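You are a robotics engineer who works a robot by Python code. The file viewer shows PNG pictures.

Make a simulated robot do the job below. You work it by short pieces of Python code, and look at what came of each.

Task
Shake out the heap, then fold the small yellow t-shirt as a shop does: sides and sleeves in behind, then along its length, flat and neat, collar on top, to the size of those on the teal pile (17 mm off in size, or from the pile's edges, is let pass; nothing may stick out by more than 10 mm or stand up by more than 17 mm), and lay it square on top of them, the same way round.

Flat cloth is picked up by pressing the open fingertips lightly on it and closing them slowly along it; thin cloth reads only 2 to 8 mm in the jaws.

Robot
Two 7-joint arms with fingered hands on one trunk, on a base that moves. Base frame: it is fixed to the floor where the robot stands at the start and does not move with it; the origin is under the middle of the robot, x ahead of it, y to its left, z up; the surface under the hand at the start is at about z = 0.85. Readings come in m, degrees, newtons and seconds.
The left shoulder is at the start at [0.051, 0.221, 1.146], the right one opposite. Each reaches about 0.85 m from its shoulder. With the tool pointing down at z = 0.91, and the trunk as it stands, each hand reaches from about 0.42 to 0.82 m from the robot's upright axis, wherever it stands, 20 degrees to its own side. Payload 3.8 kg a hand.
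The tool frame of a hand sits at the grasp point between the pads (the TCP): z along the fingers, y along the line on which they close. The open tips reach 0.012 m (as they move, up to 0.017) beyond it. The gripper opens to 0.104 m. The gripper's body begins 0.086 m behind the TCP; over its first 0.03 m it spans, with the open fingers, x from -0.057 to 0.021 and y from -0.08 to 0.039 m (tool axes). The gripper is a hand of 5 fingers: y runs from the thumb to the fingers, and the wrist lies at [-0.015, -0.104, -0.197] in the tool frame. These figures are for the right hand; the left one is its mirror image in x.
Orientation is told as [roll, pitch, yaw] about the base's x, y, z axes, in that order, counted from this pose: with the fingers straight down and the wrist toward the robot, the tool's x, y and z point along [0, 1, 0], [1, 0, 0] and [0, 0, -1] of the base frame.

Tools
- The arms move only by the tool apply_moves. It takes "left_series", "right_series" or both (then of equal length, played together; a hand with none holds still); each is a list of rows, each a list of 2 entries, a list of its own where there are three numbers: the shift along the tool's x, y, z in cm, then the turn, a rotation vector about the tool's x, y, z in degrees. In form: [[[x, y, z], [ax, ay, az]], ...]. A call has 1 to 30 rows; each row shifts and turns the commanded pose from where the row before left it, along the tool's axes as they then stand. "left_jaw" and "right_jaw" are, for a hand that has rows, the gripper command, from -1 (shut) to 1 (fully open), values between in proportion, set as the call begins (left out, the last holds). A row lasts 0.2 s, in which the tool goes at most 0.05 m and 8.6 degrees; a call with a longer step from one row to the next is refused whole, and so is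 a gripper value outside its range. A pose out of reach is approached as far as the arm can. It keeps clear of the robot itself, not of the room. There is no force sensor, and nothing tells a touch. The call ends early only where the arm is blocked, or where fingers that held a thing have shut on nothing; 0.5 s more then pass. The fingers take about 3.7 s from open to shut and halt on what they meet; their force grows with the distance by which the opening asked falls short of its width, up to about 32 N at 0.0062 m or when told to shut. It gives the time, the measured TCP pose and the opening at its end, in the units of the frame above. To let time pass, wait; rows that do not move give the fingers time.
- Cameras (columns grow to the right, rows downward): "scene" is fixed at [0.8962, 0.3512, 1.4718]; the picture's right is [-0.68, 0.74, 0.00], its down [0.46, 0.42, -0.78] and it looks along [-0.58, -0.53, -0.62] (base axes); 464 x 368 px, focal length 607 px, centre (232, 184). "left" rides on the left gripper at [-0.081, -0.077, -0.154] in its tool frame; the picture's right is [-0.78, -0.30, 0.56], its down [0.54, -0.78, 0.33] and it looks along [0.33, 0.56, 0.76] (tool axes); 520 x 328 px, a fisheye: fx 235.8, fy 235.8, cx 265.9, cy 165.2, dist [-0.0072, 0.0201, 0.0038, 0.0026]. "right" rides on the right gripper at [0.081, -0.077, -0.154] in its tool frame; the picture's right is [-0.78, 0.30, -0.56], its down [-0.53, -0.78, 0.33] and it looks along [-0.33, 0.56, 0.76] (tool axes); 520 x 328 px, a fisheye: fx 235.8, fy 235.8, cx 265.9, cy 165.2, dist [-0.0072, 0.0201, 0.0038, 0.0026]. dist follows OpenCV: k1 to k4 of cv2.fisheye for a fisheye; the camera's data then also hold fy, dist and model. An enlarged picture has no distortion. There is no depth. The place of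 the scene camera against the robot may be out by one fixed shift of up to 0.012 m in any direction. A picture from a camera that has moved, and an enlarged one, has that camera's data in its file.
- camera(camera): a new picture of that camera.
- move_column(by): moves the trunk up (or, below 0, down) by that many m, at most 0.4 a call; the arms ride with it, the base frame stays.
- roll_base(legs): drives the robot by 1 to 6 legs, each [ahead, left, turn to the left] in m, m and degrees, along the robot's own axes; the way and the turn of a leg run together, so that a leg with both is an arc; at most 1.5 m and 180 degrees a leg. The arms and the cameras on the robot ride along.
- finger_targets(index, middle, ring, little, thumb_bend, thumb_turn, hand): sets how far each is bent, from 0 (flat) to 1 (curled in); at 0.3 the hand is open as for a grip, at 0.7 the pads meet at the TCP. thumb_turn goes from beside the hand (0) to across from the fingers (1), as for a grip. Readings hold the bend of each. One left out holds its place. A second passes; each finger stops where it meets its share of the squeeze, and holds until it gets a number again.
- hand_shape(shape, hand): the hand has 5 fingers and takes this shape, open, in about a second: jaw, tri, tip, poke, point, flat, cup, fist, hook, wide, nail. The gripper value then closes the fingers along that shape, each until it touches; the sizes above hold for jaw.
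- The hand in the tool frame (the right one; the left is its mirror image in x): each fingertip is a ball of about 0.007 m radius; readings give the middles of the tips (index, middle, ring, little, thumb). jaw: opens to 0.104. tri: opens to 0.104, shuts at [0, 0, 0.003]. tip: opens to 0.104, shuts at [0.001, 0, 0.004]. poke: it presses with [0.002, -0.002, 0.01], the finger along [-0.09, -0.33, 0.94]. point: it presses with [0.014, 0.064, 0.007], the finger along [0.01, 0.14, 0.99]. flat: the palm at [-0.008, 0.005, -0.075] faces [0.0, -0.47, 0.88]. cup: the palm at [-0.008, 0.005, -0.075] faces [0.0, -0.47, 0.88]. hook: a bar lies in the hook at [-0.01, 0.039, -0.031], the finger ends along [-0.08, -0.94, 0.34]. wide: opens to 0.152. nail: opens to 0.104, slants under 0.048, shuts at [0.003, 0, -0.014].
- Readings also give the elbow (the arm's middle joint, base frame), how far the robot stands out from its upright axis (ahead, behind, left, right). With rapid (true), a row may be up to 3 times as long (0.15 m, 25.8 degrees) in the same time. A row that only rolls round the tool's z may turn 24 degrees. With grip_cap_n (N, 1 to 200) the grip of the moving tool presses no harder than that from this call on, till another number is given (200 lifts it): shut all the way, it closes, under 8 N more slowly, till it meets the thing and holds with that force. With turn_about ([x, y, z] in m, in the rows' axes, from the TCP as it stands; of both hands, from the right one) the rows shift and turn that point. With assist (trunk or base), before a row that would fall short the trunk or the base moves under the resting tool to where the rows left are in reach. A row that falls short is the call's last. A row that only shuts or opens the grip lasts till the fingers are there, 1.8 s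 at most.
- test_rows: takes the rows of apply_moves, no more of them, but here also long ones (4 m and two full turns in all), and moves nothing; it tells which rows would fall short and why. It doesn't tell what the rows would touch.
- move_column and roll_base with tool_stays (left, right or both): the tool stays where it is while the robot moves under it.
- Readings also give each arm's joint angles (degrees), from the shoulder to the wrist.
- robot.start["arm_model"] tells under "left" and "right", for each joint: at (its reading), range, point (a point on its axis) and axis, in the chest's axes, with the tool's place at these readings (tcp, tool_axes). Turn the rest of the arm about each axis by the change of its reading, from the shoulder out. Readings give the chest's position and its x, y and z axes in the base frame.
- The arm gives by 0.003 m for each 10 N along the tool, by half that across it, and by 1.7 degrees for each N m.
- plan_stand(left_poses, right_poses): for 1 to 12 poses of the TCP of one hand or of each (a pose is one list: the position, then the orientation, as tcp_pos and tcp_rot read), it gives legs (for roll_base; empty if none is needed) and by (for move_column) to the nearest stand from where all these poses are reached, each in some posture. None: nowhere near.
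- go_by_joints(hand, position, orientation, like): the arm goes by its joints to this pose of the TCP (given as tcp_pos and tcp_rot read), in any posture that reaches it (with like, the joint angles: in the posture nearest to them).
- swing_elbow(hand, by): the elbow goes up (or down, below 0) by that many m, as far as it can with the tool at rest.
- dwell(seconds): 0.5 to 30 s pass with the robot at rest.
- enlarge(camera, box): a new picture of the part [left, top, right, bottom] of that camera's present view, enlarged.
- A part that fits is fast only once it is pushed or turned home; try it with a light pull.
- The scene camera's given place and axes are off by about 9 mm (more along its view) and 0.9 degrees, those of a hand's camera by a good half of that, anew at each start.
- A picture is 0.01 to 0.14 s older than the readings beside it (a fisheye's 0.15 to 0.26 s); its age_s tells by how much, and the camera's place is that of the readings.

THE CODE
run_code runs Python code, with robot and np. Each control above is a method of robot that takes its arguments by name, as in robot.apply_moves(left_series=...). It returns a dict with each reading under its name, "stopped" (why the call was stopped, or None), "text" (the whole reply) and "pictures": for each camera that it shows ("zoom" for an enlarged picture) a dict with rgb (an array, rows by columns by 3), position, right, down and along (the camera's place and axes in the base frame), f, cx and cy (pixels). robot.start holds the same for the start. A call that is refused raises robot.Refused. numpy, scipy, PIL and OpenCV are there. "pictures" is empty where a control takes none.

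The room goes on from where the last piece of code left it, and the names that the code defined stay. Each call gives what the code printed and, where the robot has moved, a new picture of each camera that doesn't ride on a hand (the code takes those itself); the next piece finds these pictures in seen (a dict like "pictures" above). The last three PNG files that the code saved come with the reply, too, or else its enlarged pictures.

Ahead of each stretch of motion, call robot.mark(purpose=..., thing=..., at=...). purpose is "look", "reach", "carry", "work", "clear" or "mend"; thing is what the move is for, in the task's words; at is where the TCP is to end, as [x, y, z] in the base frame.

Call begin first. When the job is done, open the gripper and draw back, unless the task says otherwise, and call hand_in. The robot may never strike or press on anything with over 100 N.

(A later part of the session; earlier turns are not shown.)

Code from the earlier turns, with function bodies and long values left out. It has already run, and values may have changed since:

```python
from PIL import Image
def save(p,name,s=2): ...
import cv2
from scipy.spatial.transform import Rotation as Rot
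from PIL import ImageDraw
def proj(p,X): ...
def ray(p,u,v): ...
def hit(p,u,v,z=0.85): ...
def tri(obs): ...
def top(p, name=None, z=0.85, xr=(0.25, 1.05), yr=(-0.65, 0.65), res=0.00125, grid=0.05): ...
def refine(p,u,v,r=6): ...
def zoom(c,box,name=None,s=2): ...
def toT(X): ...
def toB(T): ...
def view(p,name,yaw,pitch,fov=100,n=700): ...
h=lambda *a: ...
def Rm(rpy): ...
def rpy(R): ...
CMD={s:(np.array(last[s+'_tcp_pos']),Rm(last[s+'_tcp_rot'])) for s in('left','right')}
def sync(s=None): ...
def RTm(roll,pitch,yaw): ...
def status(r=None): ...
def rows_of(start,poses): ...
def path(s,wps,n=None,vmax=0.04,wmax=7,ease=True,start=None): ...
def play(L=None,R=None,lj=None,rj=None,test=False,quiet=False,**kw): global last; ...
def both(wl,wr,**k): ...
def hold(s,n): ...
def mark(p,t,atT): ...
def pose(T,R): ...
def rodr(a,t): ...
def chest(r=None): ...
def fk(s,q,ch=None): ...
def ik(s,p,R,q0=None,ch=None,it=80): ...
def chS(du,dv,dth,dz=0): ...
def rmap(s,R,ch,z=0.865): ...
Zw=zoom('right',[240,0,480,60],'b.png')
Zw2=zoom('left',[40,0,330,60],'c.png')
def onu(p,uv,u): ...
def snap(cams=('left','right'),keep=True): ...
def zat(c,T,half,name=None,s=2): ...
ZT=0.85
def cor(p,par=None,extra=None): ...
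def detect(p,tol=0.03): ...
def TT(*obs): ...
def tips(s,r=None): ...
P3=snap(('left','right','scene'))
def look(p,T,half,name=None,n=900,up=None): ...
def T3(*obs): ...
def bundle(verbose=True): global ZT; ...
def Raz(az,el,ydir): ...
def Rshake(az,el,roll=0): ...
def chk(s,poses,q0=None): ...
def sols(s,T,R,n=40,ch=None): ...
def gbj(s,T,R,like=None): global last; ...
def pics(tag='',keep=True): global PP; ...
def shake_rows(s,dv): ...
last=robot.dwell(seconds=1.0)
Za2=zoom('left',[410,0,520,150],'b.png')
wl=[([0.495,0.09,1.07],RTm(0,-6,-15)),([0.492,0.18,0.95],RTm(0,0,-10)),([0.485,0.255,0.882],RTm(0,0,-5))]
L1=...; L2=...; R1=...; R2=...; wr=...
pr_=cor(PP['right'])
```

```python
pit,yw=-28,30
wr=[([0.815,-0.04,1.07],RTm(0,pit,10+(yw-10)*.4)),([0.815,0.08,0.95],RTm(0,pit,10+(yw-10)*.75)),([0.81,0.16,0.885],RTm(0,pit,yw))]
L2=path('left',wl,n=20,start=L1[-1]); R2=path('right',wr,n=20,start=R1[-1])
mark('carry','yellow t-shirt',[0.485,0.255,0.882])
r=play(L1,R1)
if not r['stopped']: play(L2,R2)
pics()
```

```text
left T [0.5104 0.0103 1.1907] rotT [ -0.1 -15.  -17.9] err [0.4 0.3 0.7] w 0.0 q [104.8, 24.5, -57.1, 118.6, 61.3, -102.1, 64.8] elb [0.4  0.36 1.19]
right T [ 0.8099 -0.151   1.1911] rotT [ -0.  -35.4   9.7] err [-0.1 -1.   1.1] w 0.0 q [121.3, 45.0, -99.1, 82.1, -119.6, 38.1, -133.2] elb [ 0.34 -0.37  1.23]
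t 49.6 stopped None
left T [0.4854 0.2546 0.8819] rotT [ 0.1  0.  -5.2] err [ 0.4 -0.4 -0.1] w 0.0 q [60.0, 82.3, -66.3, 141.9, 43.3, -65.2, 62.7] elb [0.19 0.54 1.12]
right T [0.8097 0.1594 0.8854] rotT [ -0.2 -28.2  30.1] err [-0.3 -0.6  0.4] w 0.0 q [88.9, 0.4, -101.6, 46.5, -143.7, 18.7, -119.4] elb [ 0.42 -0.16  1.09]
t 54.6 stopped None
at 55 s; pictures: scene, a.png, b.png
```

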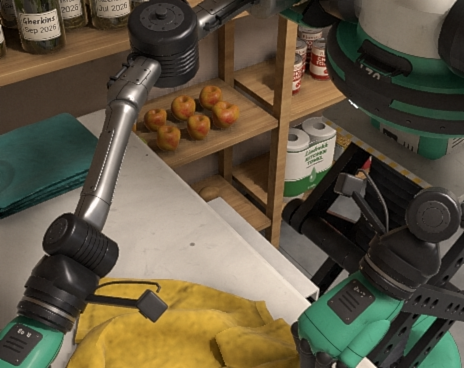

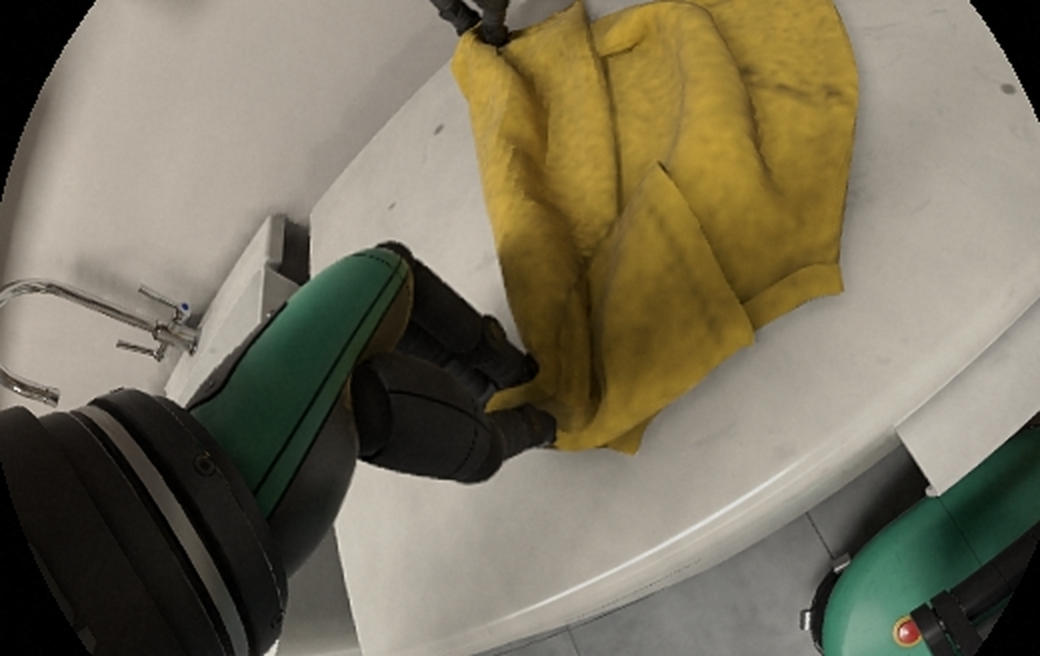

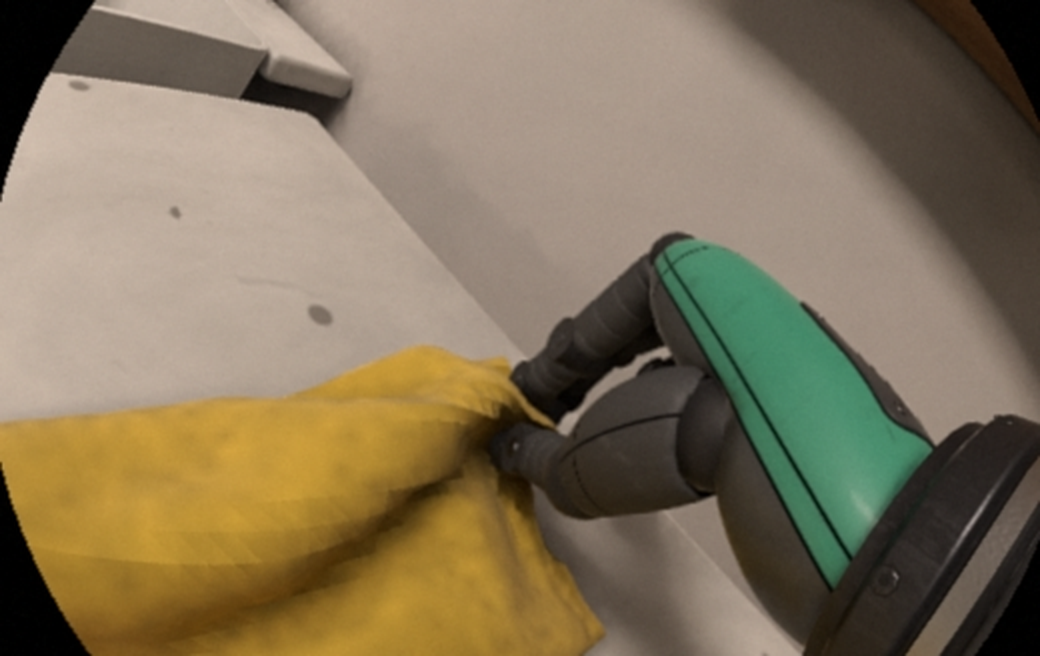

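```python
def topT(ps,name=None,z=None,ur=(0.36,0.93),vr=(-0.25,0.47),res=0.0007,grid=0.05,marks=None):
    if isinstance(ps,dict): ps=[ps]
    z=ZT+0.006 if z is None else z
    us=np.arange(ur[1],ur[0],-res); vs=np.arange(vr[1],vr[0],-res)
    X=toB(np.stack([np.repeat(us[:,None],len(vs),1),np.repeat(vs[None],len(us),0),np.full((len(us),len(vs)),z)],-1))
    im=np.zeros(X.shape,np.uint8); done=np.zeros(X.shape[:2],bool)
    for p in ps:
        uv=proj(cor(p,extra=p.get('extra')),X).astype(np.float32); H,Wd=p['rgb'].shape[:2]
        ok=(uv[...,0]>=0)&(uv[...,0]<=Wd-1)&(uv[...,1]>=0)&(uv[...,1]<=H-1)
        a=cv2.remap(p['rgb'],uv[...,0],uv[...,1],cv2.INTER_CUBIC); ok&=a.max(2)>6
        im[ok&~done]=a[ok&~done]; done|=ok
    I=Image.fromarray(im); D=ImageDraw.Draw(I,'RGBA')
    if grid:
        for x in np.arange(np.ceil(ur[0]/grid)*grid,ur[1],grid):
            r=(ur[1]-x)/res; D.line([(0,r),(I.width,r)],fill=(0,0,255,60)); D.text((2,r),'%.2f'%x,fill=(255,0,0,255))
        for y in np.arange(np.ceil(vr[0]/grid)*grid,vr[1],grid):
            c=(vr[1]-y)/res; D.line([(c,0),(c,I.height)],fill=(0,0,255,60)); D.text((c+1,2),'%.2f'%y,fill=(255,0,0,255))
    for m in (marks or []):
        D.line([((vr[1]-q[1])/res,(ur[1]-q[0])/res) for q in m],fill=(255,0,255,255))
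    if name: I.save(name)
    return im
def zc(c,box,name=None):
    z=zoom(c,box,name); z['cam']=c
    if c!='scene': z['tcp']=np.array(last[c+'_tcp_pos']); z['R']=Rm(last[c+'_tcp_rot'])
    return z
Za=zc('left',[210,0,450,110]); Za2=zc('left',[230,80,440,240]); Zb=zc('right',[20,250,330,328])
topT([Za,Za2,PP['left']],'a.png'); topT([Zb,PP['right']],'b.png'); save(Za,'c.png')
```

```text
at 55 s; pictures: a.png, b.png, c.png
```

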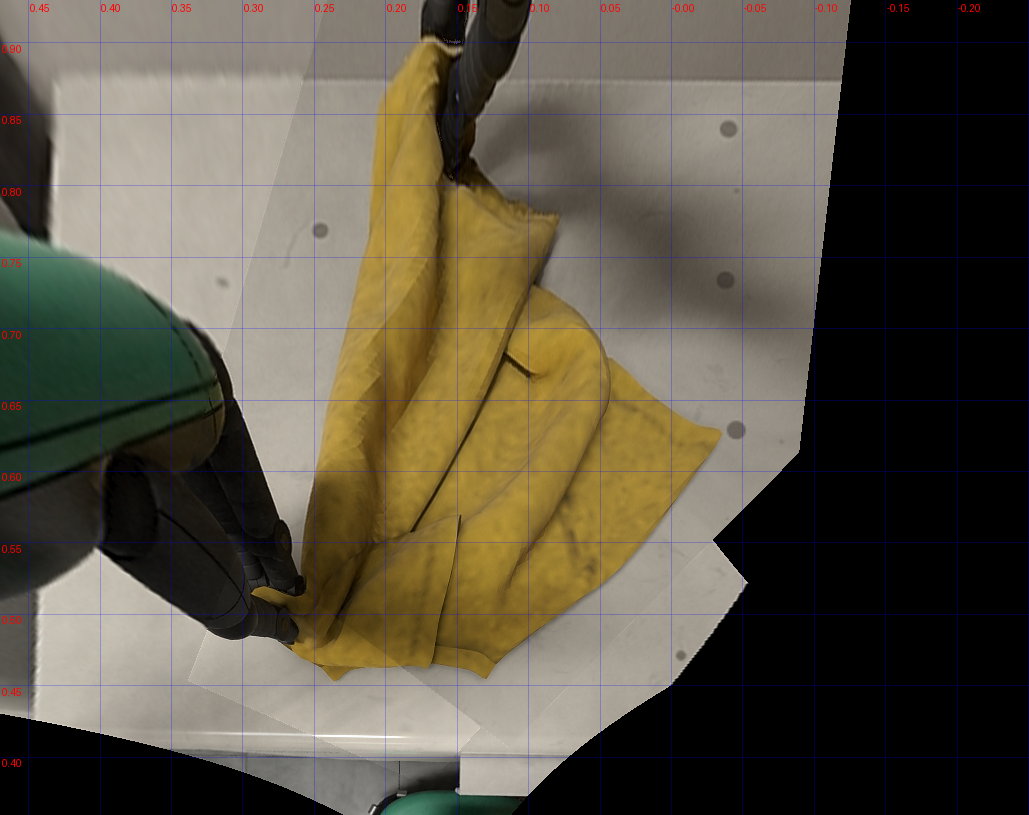

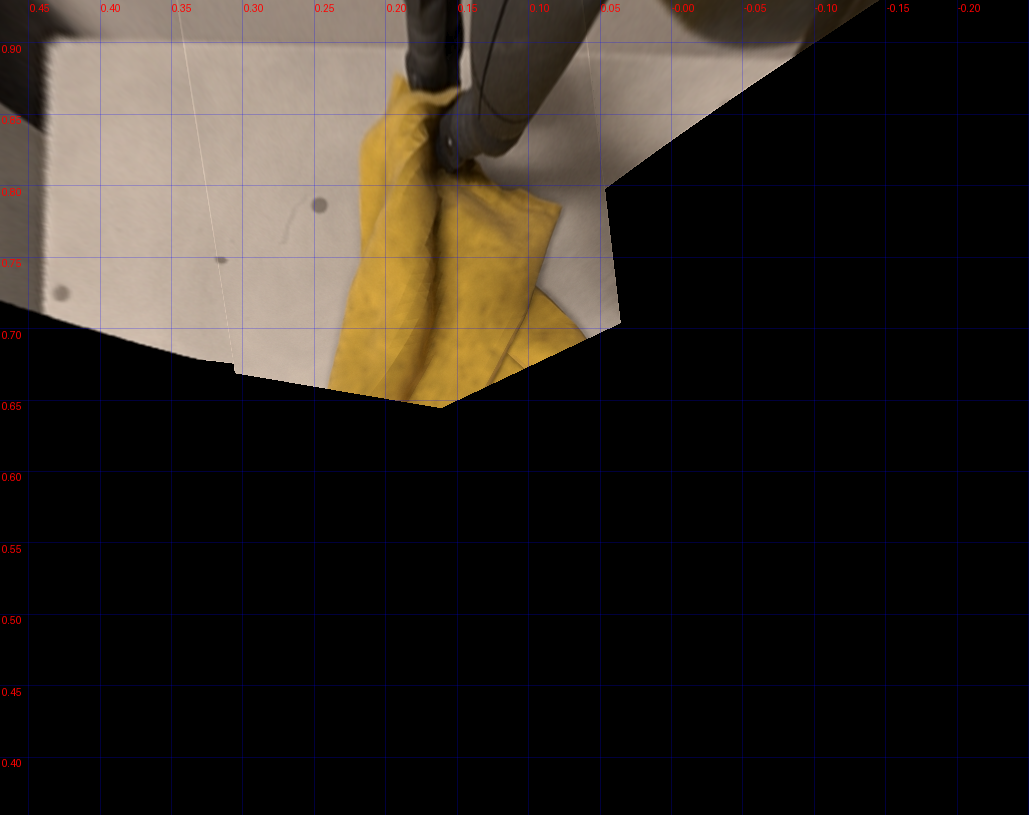

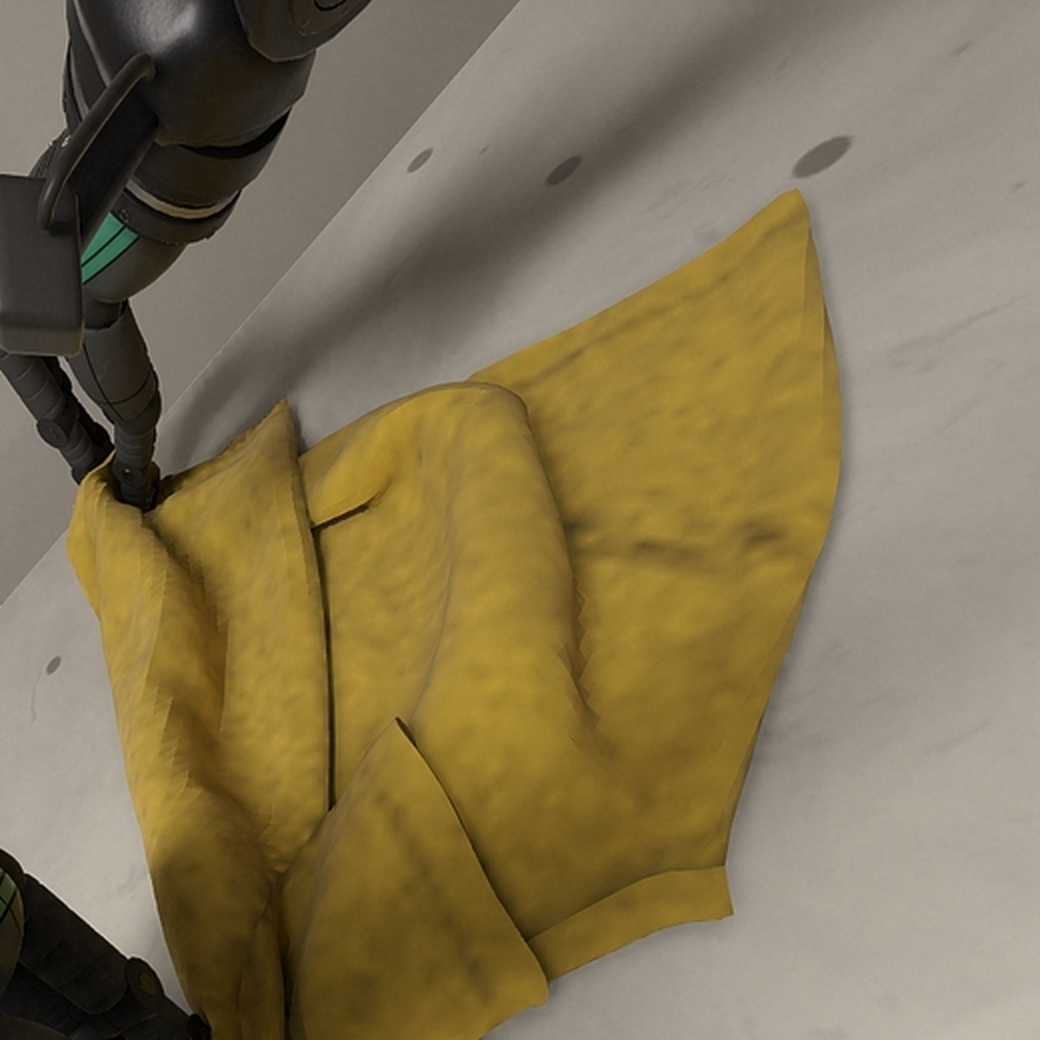

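```python
Rg=RTm(0,-5,38)
pr=hold('right',3)+path('right',[([0.80,0.15,0.94],None),([0.66,0.07,0.975],RTm(0,-15,32)),([0.54,0.045,0.915],Rg)],vmax=0.035)
play(R=pr,test=True)
mark('reach','right shoulder of the yellow t-shirt',[0.54,0.045,0.865])
play(R=pr,rj=-0.1)
PP=snap(('left','right','scene'))
for c in PP: PP[c]['obs']=detect(PP[c],0.025); print(c,list(PP[c]['obs']))
Zb=zat('right',[0.54,0.06,0.857],0.09); Zs=zc('scene',[60,250,320,368],'c.png')
topT([Zb,PP['right']],'a.png',ur=(0.4,0.75),vr=(-0.1,0.3),res=0.0004); topT([Zs,PP['scene']],'b.png',ur=(0.4,0.75),vr=(-0.1,0.3),res=0.0004)
```

```text
every row is in reach
right fingertips at the last pose, as now bent (base frame): [[0.54, -0.048, 0.91], [0.548, -0.062, 0.909], [0.55, -0.081, 0.914], [0.558, -0.094, 0.928], [0.53, -0.061, 0.91]]
left T [0.4854 0.2546 0.8818] rotT [ 0.1  0.  -5.2] err [ 0.4 -0.4 -0.2] w 0.0 q [60.0, 82.3, -66.2, 141.9, 43.4, -65.2, 62.7] elb [0.19 0.54 1.12]
right T [0.5394 0.0442 0.9143] rotT [-0.1 -5.  38.1] err [-0.6 -0.8 -0.7] w 0.0473 q [109.7, 39.9, -109.3, 121.8, -125.8, 48.0, -119.5] elb [ 0.37 -0.35  1.19]
t 59.3 stopped None
left ['E', 'G']
right ['G']
scene []
at 59 s; pictures: scene, c.png, a.png, b.png
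```

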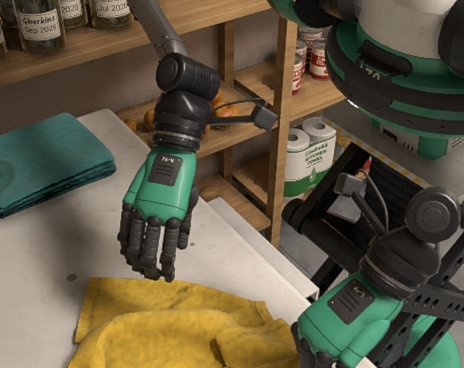

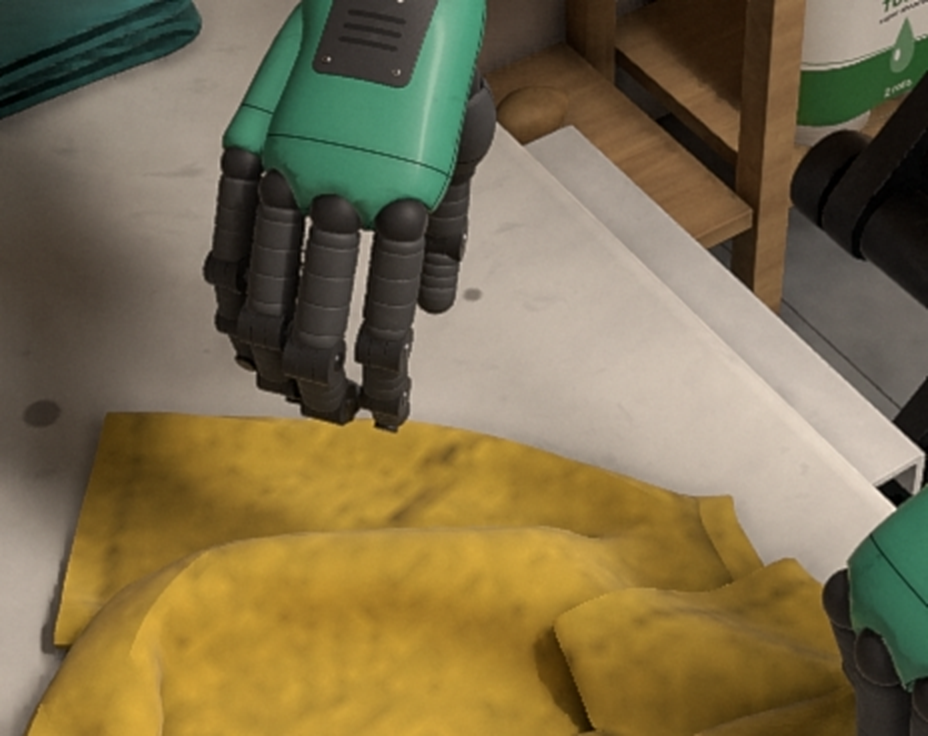

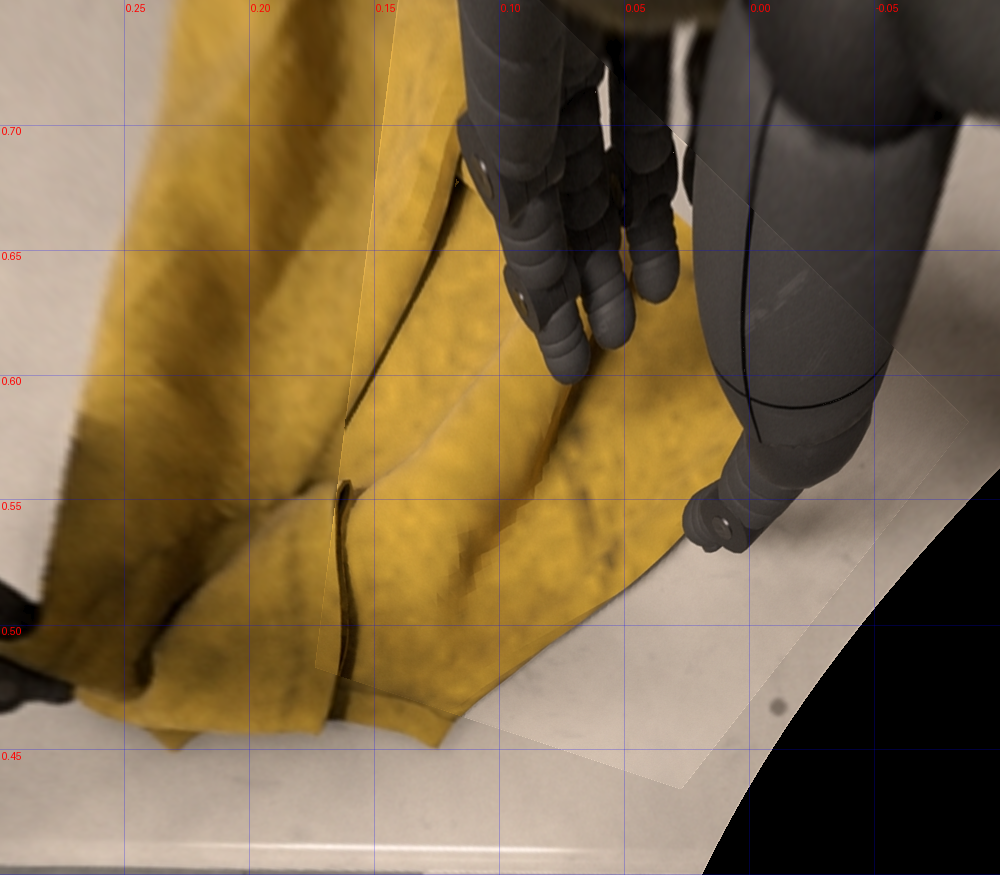

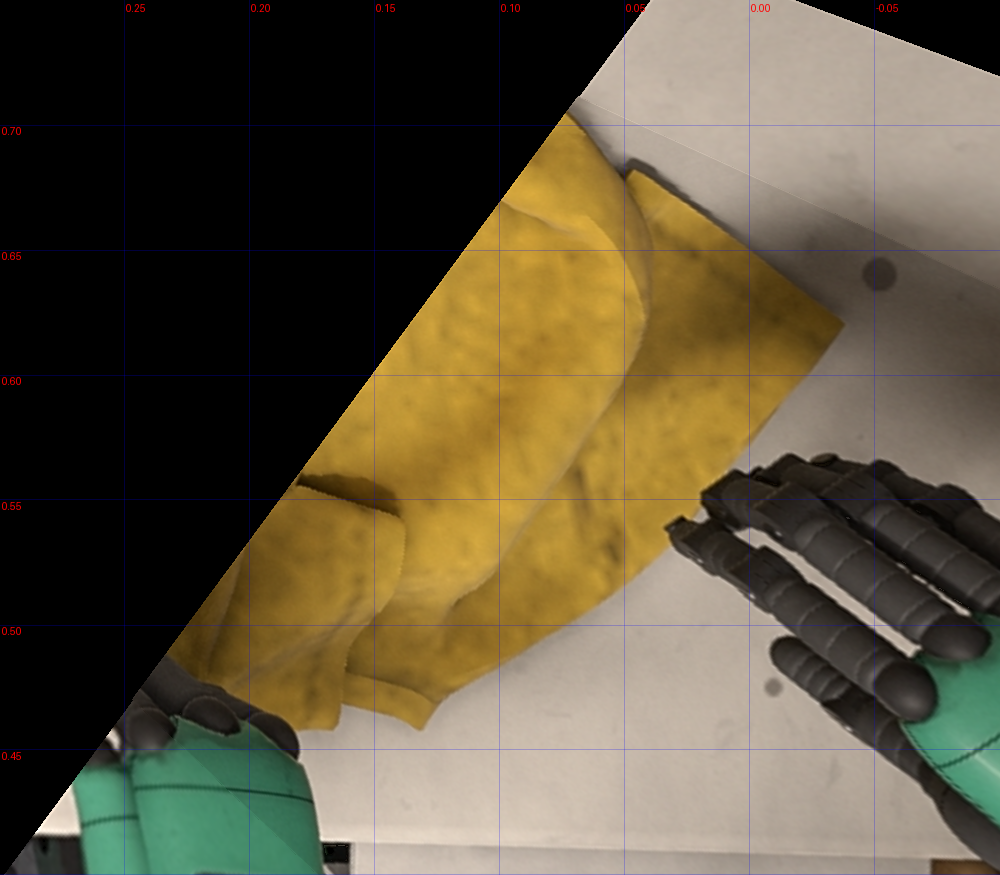

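```python
def rd(s):
    p=np.array(last[s+'_tcp_pos']); R=Rm(last[s+'_tcp_rot']); e=toT(p-CMD[s][0])*1000
    return 'z %.4f err %s rot %s tipsz %s tipsy %s'%(CMD[s][0][2],np.round(e,1),np.round(Rot.from_matrix(CMD[s][1].T@R).as_rotvec(degrees=True),1),np.round(np.array(last[s+'_fingertips'])[[0,1,2,4],2]*1000,1),np.round(np.array(last[s+'_fingertips'])[[0,1,2,4],1]*1000,1))
print(rd('right'))
play(R=path('right',[([0.525,0.058,0.88],Rg),([0.525,0.058,0.870],Rg)],vmax=0.02),quiet=True); print(rd('right'))
e0=(np.array(last['right_tcp_pos'])-CMD['right'][0])[2]
for z in(0.867,0.864,0.862,0.860):
    play(R=[(toB([0.525,0.058,z]),Rg)],quiet=True); print(rd('right'))
    if (np.array(last['right_tcp_pos'])-CMD['right'][0])[2]-e0>0.0009: break
Zb=zat('right',[0.525,0.058,0.86],0.05,'a.png')
```

```text
z 0.9150 err [-0.6 -0.8 -0.7] rot [-0.  -0.1 -0.1] tipsz [ 3.3  3.7 -0.4  2.6] tipsy [ 30.6  29.8  30.7 -32.1]
z 0.8700 err [ 0.3 -1.1 -0.5] rot [ 0.   0.  -0.1] tipsz [ 3.3  3.7 -0.4  2.6] tipsy [ 30.6  29.8  30.7 -32.1]
z 0.8670 err [ 0.6 -1.2 -0.1] rot [-0.1 -0.1 -0.1] tipsz [ 3.3  3.7 -0.4  2.6] tipsy [ 30.6  29.8  30.7 -32.1]
z 0.8640 err [-0.4 -1.2  1.2] rot [ 0.   0.  -0.1] tipsz [ 3.3  3.7 -0.4  3. ] tipsy [ 30.6  29.8  30.7 -30.8]
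at 62 s; pictures: scene, a.png
```

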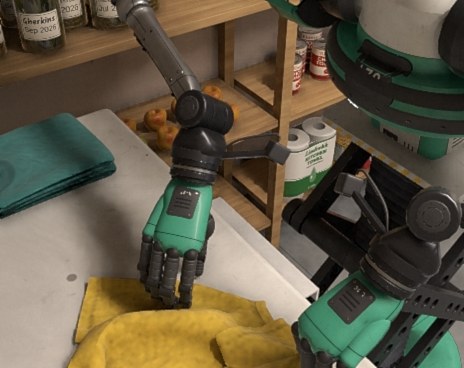

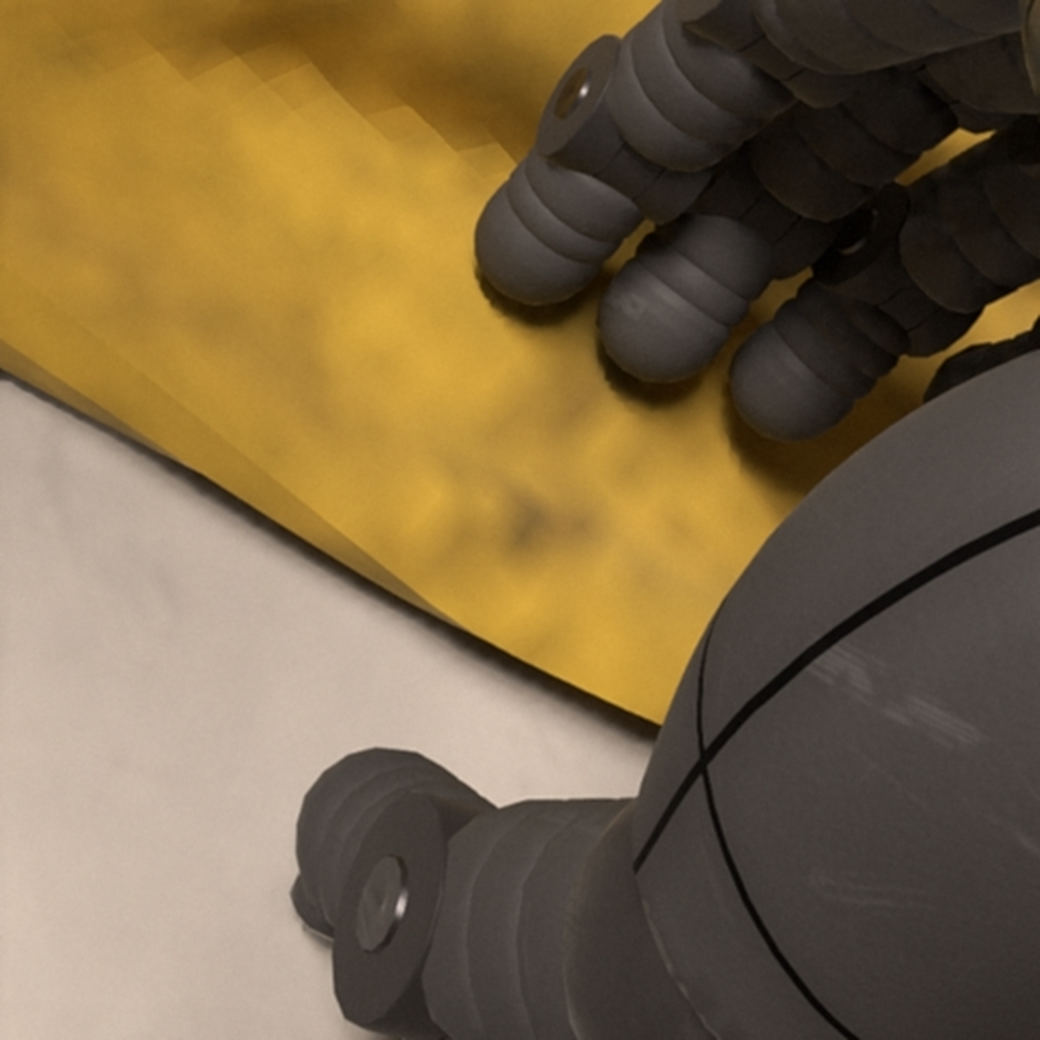

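```python
Rg2=RTm(0,-2,38)
play(R=[(toB([0.525,0.058,0.8635]),Rg2)],quiet=True); print(rd('right'))
play(R=hold('right',1),rj=-1,quiet=True); print(rd('right'),last['right_grip_width'],last['right_bend'])
Zb=zat('right',[0.525,0.058,0.86],0.05,'a.png')
```

```text
z 0.8635 err [-0.5 -1.2  0.6] rot [ 0. -0.  0.] tipsz [ 3.3  3.7 -0.4  3.5] tipsy [ 30.6  29.8  30.7 -29.3]
z 0.8635 err [-0.2 -1.6  0.6] rot [-0.2 -0.1  0. ] tipsz [4.8 4.5 1.4 3.3] tipsy [ 3.8  1.   0.3 -7.1] 0.0 [0.69, 0.71, 0.72, 0.72, 0.71, 1.0]
at 65 s; pictures: scene, a.png
```

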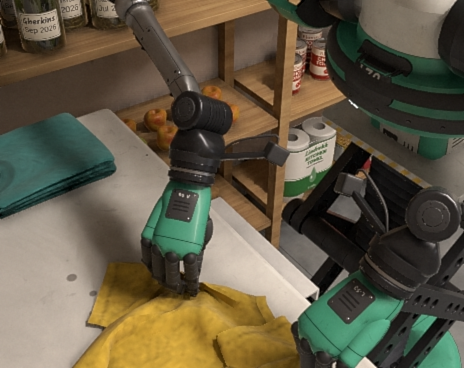

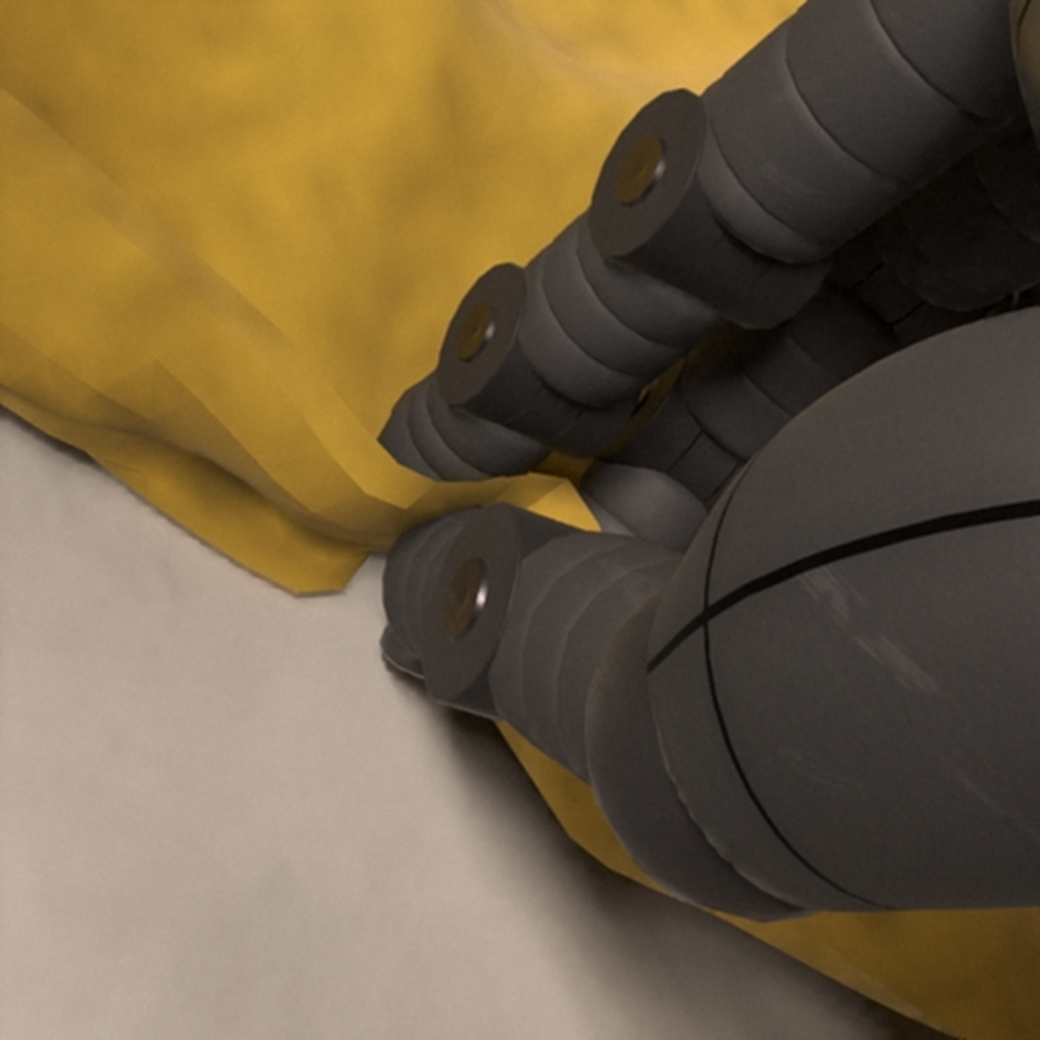

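```python
mark('work','spread the yellow t-shirt',[0.505,-0.045,0.875])
L,R=both([([0.51,0.215,0.874],RTm(0,0,15))],[([0.52,0.03,0.878],RTm(0,-2,32)),([0.505,-0.045,0.875],RTm(0,-2,15))],vmax=0.02)
play(L,R)
Za=zat('left',[0.53,0.14,0.857],0.13); PP=snap(('left','right','scene'),keep=False)
topT([Za,PP['left']],'a.png',ur=(0.4,0.9),vr=(-0.2,0.35),res=0.00055); topT([PP['right']],'b.png',ur=(0.4,0.9),vr=(-0.2,0.35),res=0.00055)
```

```text
left T [0.5096 0.2128 0.8749] rotT [-0.2  0.  15.1] err [-0.4 -2.2  0.9] w 0.0 q [63.8, 61.6, -70.4, 135.9, 34.1, -90.4, 85.1] elb [0.27 0.5  1.06]
right T [ 0.5048 -0.0457  0.8747] rotT [ 0.2 -2.3 14.8] err [-0.2 -0.7 -0.3] w 0.0 q [105.3, 52.1, -113.1, 134.4, -139.9, 63.9, -97.1] elb [ 0.33 -0.4   1.16]
t 67.6 stopped None
at 68 s; pictures: scene, a.png, b.png
```

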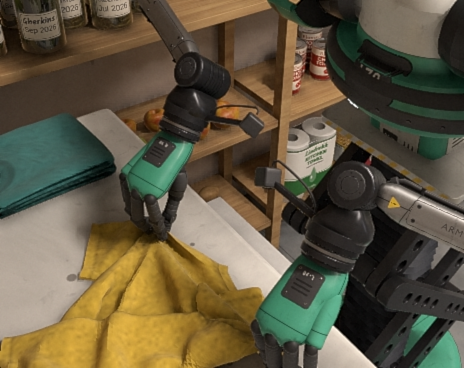

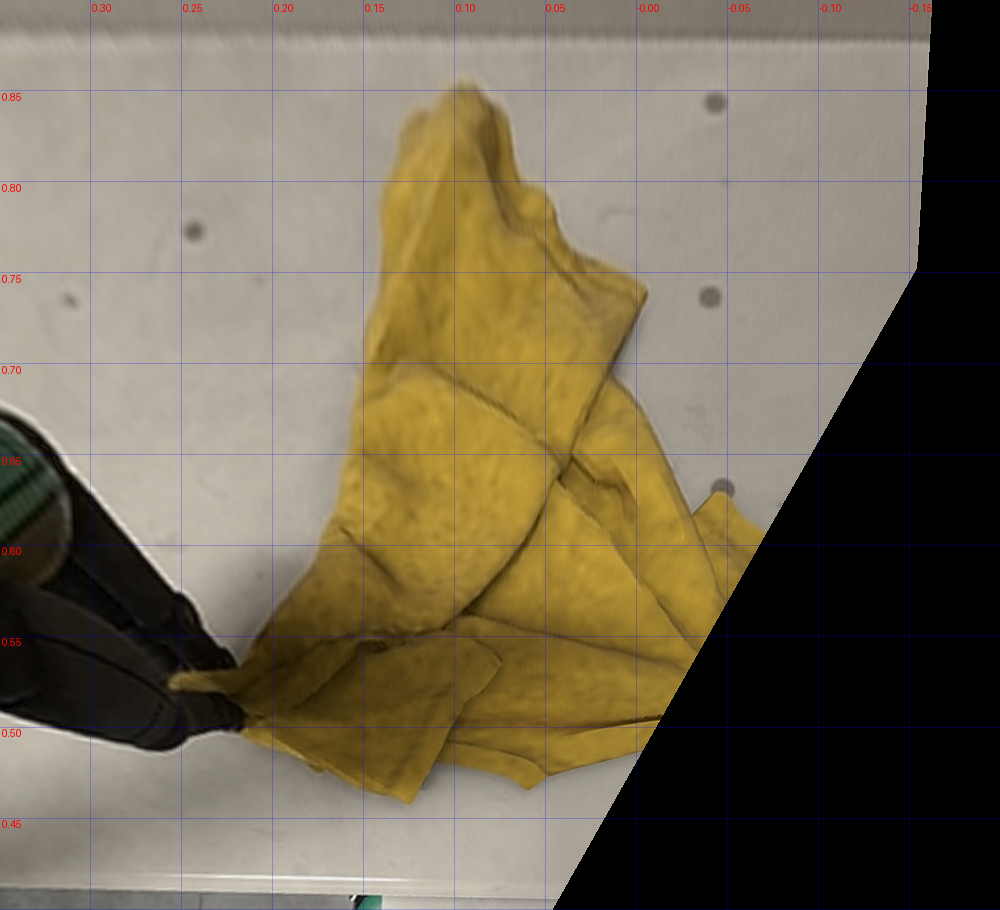

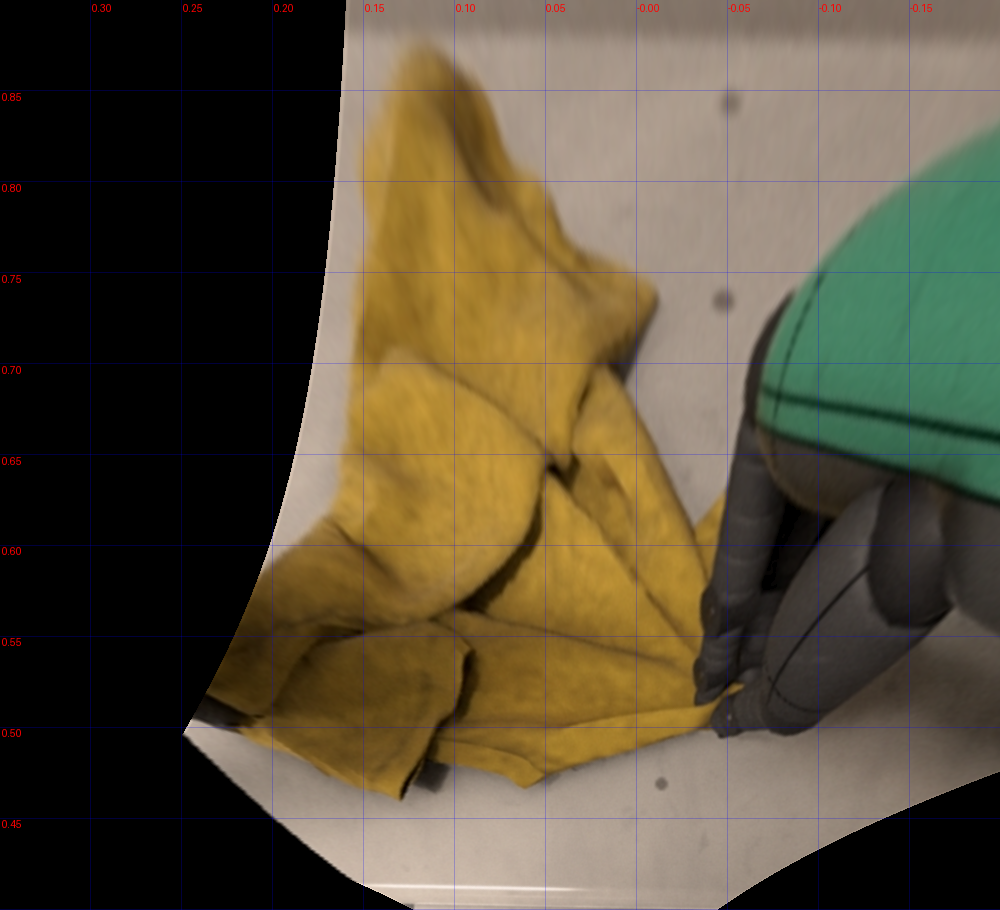

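```python
mark('reach','left sleeve of the yellow t-shirt',[0.475,0.14,0.875])
Rl=RTm(0,-3,-38)
pl=[(toB([0.51,0.211,0.872]),CMD['left'][1])]*4
pl+=path('left',[([0.512,0.215,0.915],None),([0.48,0.145,0.925],Rl)],vmax=0.03,start=pl[-1])
play(L=pl,test=True)
play(L=pl,lj=-0.3); print(last['left_fingertips'])
PP=snap(('left','right','scene'),keep=False)
Za=zat('left',[0.49,0.15,0.865],0.08,'a.png'); Zb=zat('right',[0.49,0.15,0.865],0.07,'b.png'); Zs=zc('scene',[170,240,330,368],'c.png')
```

```text
every row is in reach
left fingertips at the last pose, as now bent (base frame): [[0.497, 0.045, 0.92], [0.508, 0.062, 0.921], [0.519, 0.072, 0.924], [0.532, 0.081, 0.937], [0.494, 0.059, 0.922]]
left T [0.4804 0.1443 0.9252] rotT [  0.   -3.  -38.2] err [ 0.4 -0.7  0.2] w 0.0372 q [68.3, 68.6, -65.7, 139.6, 58.7, -61.4, 34.8] elb [0.25 0.52 1.09]
right T [ 0.5053 -0.0464  0.8745] rotT [ 0.  -2.2 14.9] err [ 0.3 -1.4 -0.5] w 0.0 q [105.5, 52.2, -113.1, 134.4, -139.7, 64.0, -97.5] elb [ 0.33 -0.4   1.16]
t 71.6 stopped None
[[-0.0063, 0.0253, 0.0041], [0.0108, 0.025, 0.0044], [0.0268, 0.026, -0.0003], [0.0425, 0.0279, -0.0121], [-0.0005, -0.0261, 0.0035]]
at 72 s; pictures: scene, a.png, b.png, c.png
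```

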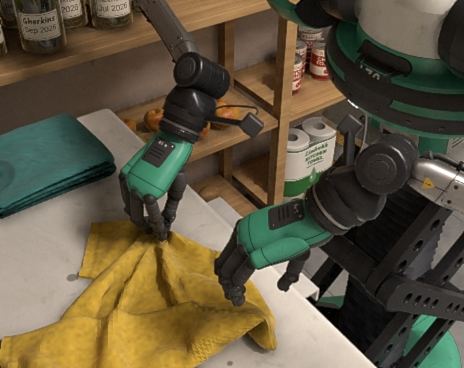

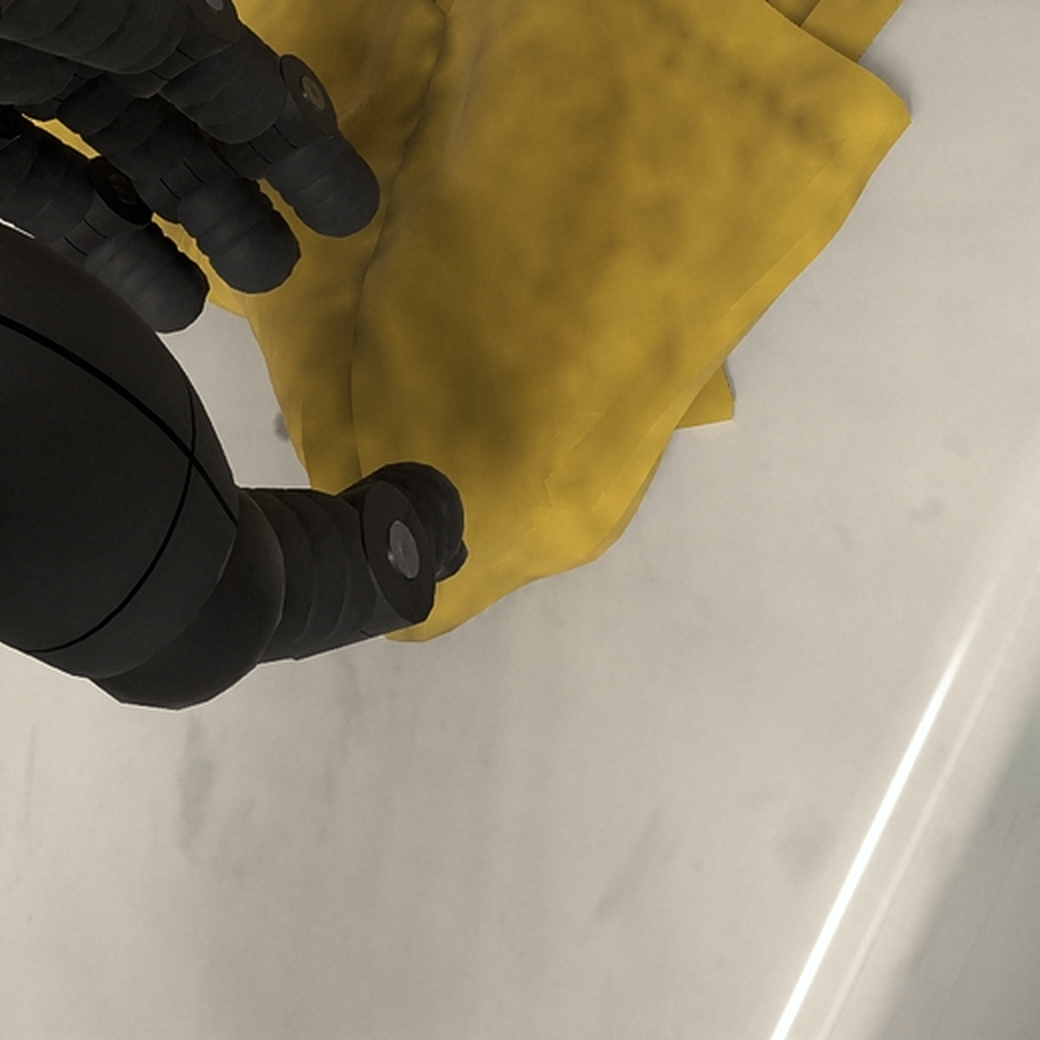

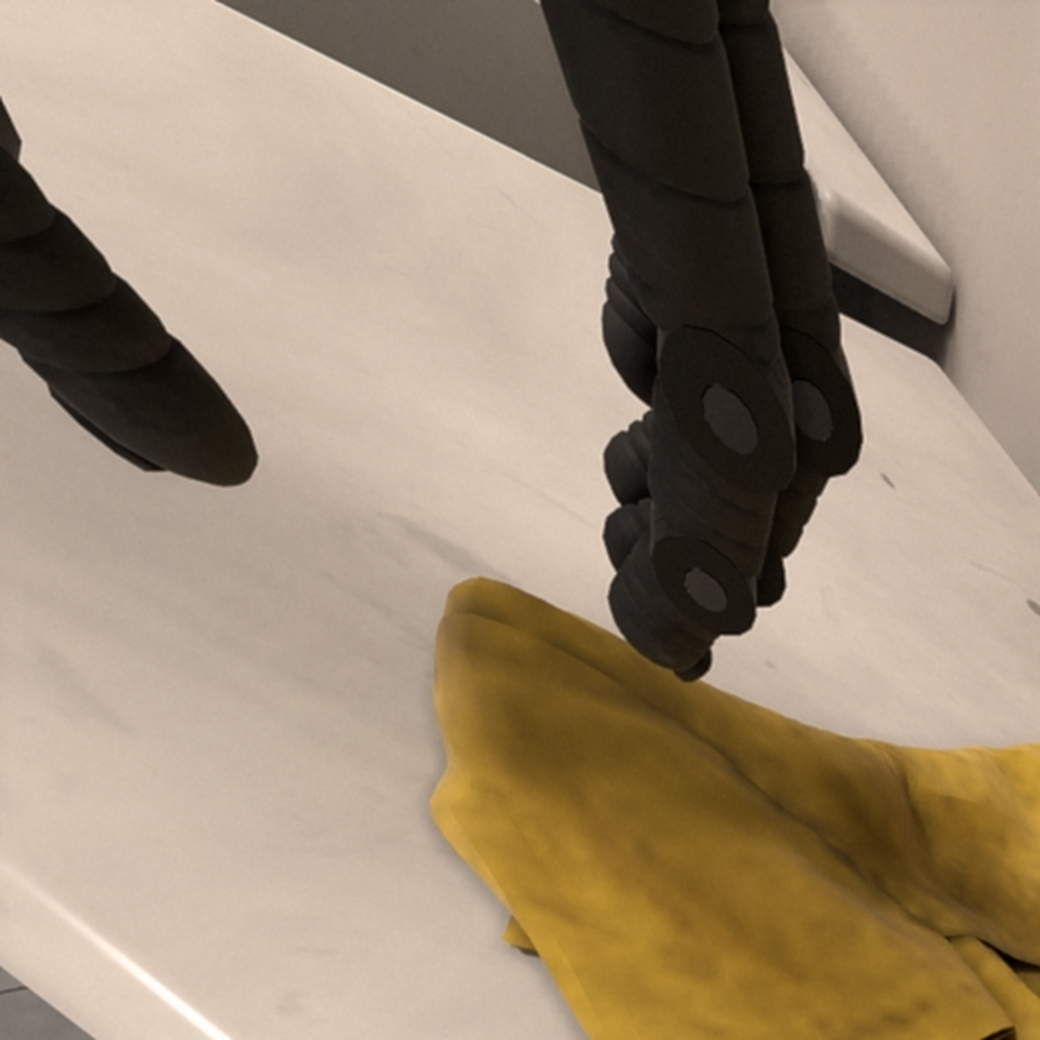

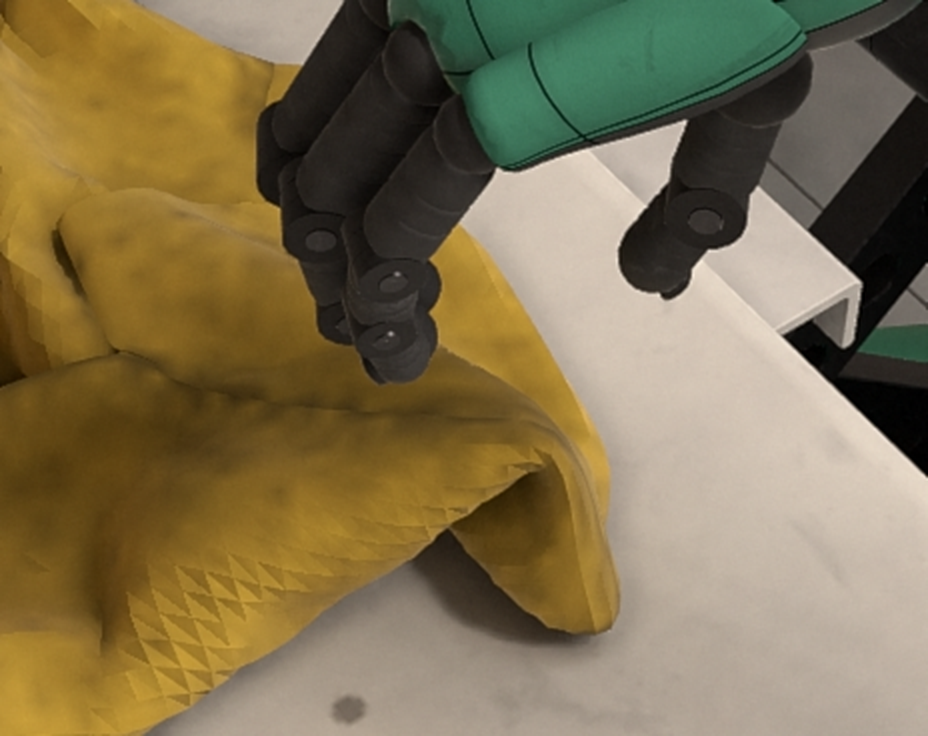

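```python
Zb2=zat('right',[0.48,0.10,0.865],0.06,'a.png')
for z in(0.858,0.866,0.875): print(z,[np.round(toT(hit(cor(Za),*h(*uv),z))[:2],3).tolist() for uv in[(908,120),(770,0),(830,240),(680,425),(590,565),(420,640),(732,418)]])
print(T3((cor(Za),*h(732,418)),(cor(Zb),*h(504,938))))
```

```text
0.858 [[0.452, 0.073], [0.485, 0.057], [0.455, 0.096], [0.466, 0.136], [0.47, 0.164], [0.494, 0.191], [0.458, 0.131]]
0.866 [[0.448, 0.075], [0.48, 0.06], [0.452, 0.098], [0.462, 0.136], [0.466, 0.163], [0.489, 0.189], [0.455, 0.131]]
0.875 [[0.445, 0.078], [0.475, 0.063], [0.448, 0.1], [0.458, 0.136], [0.462, 0.162], [0.484, 0.187], [0.451, 0.131]]
(array([0.4571, 0.1306, 0.8587]), [0.0005, 0.0005])
at 72 s; pictures: a.png
```

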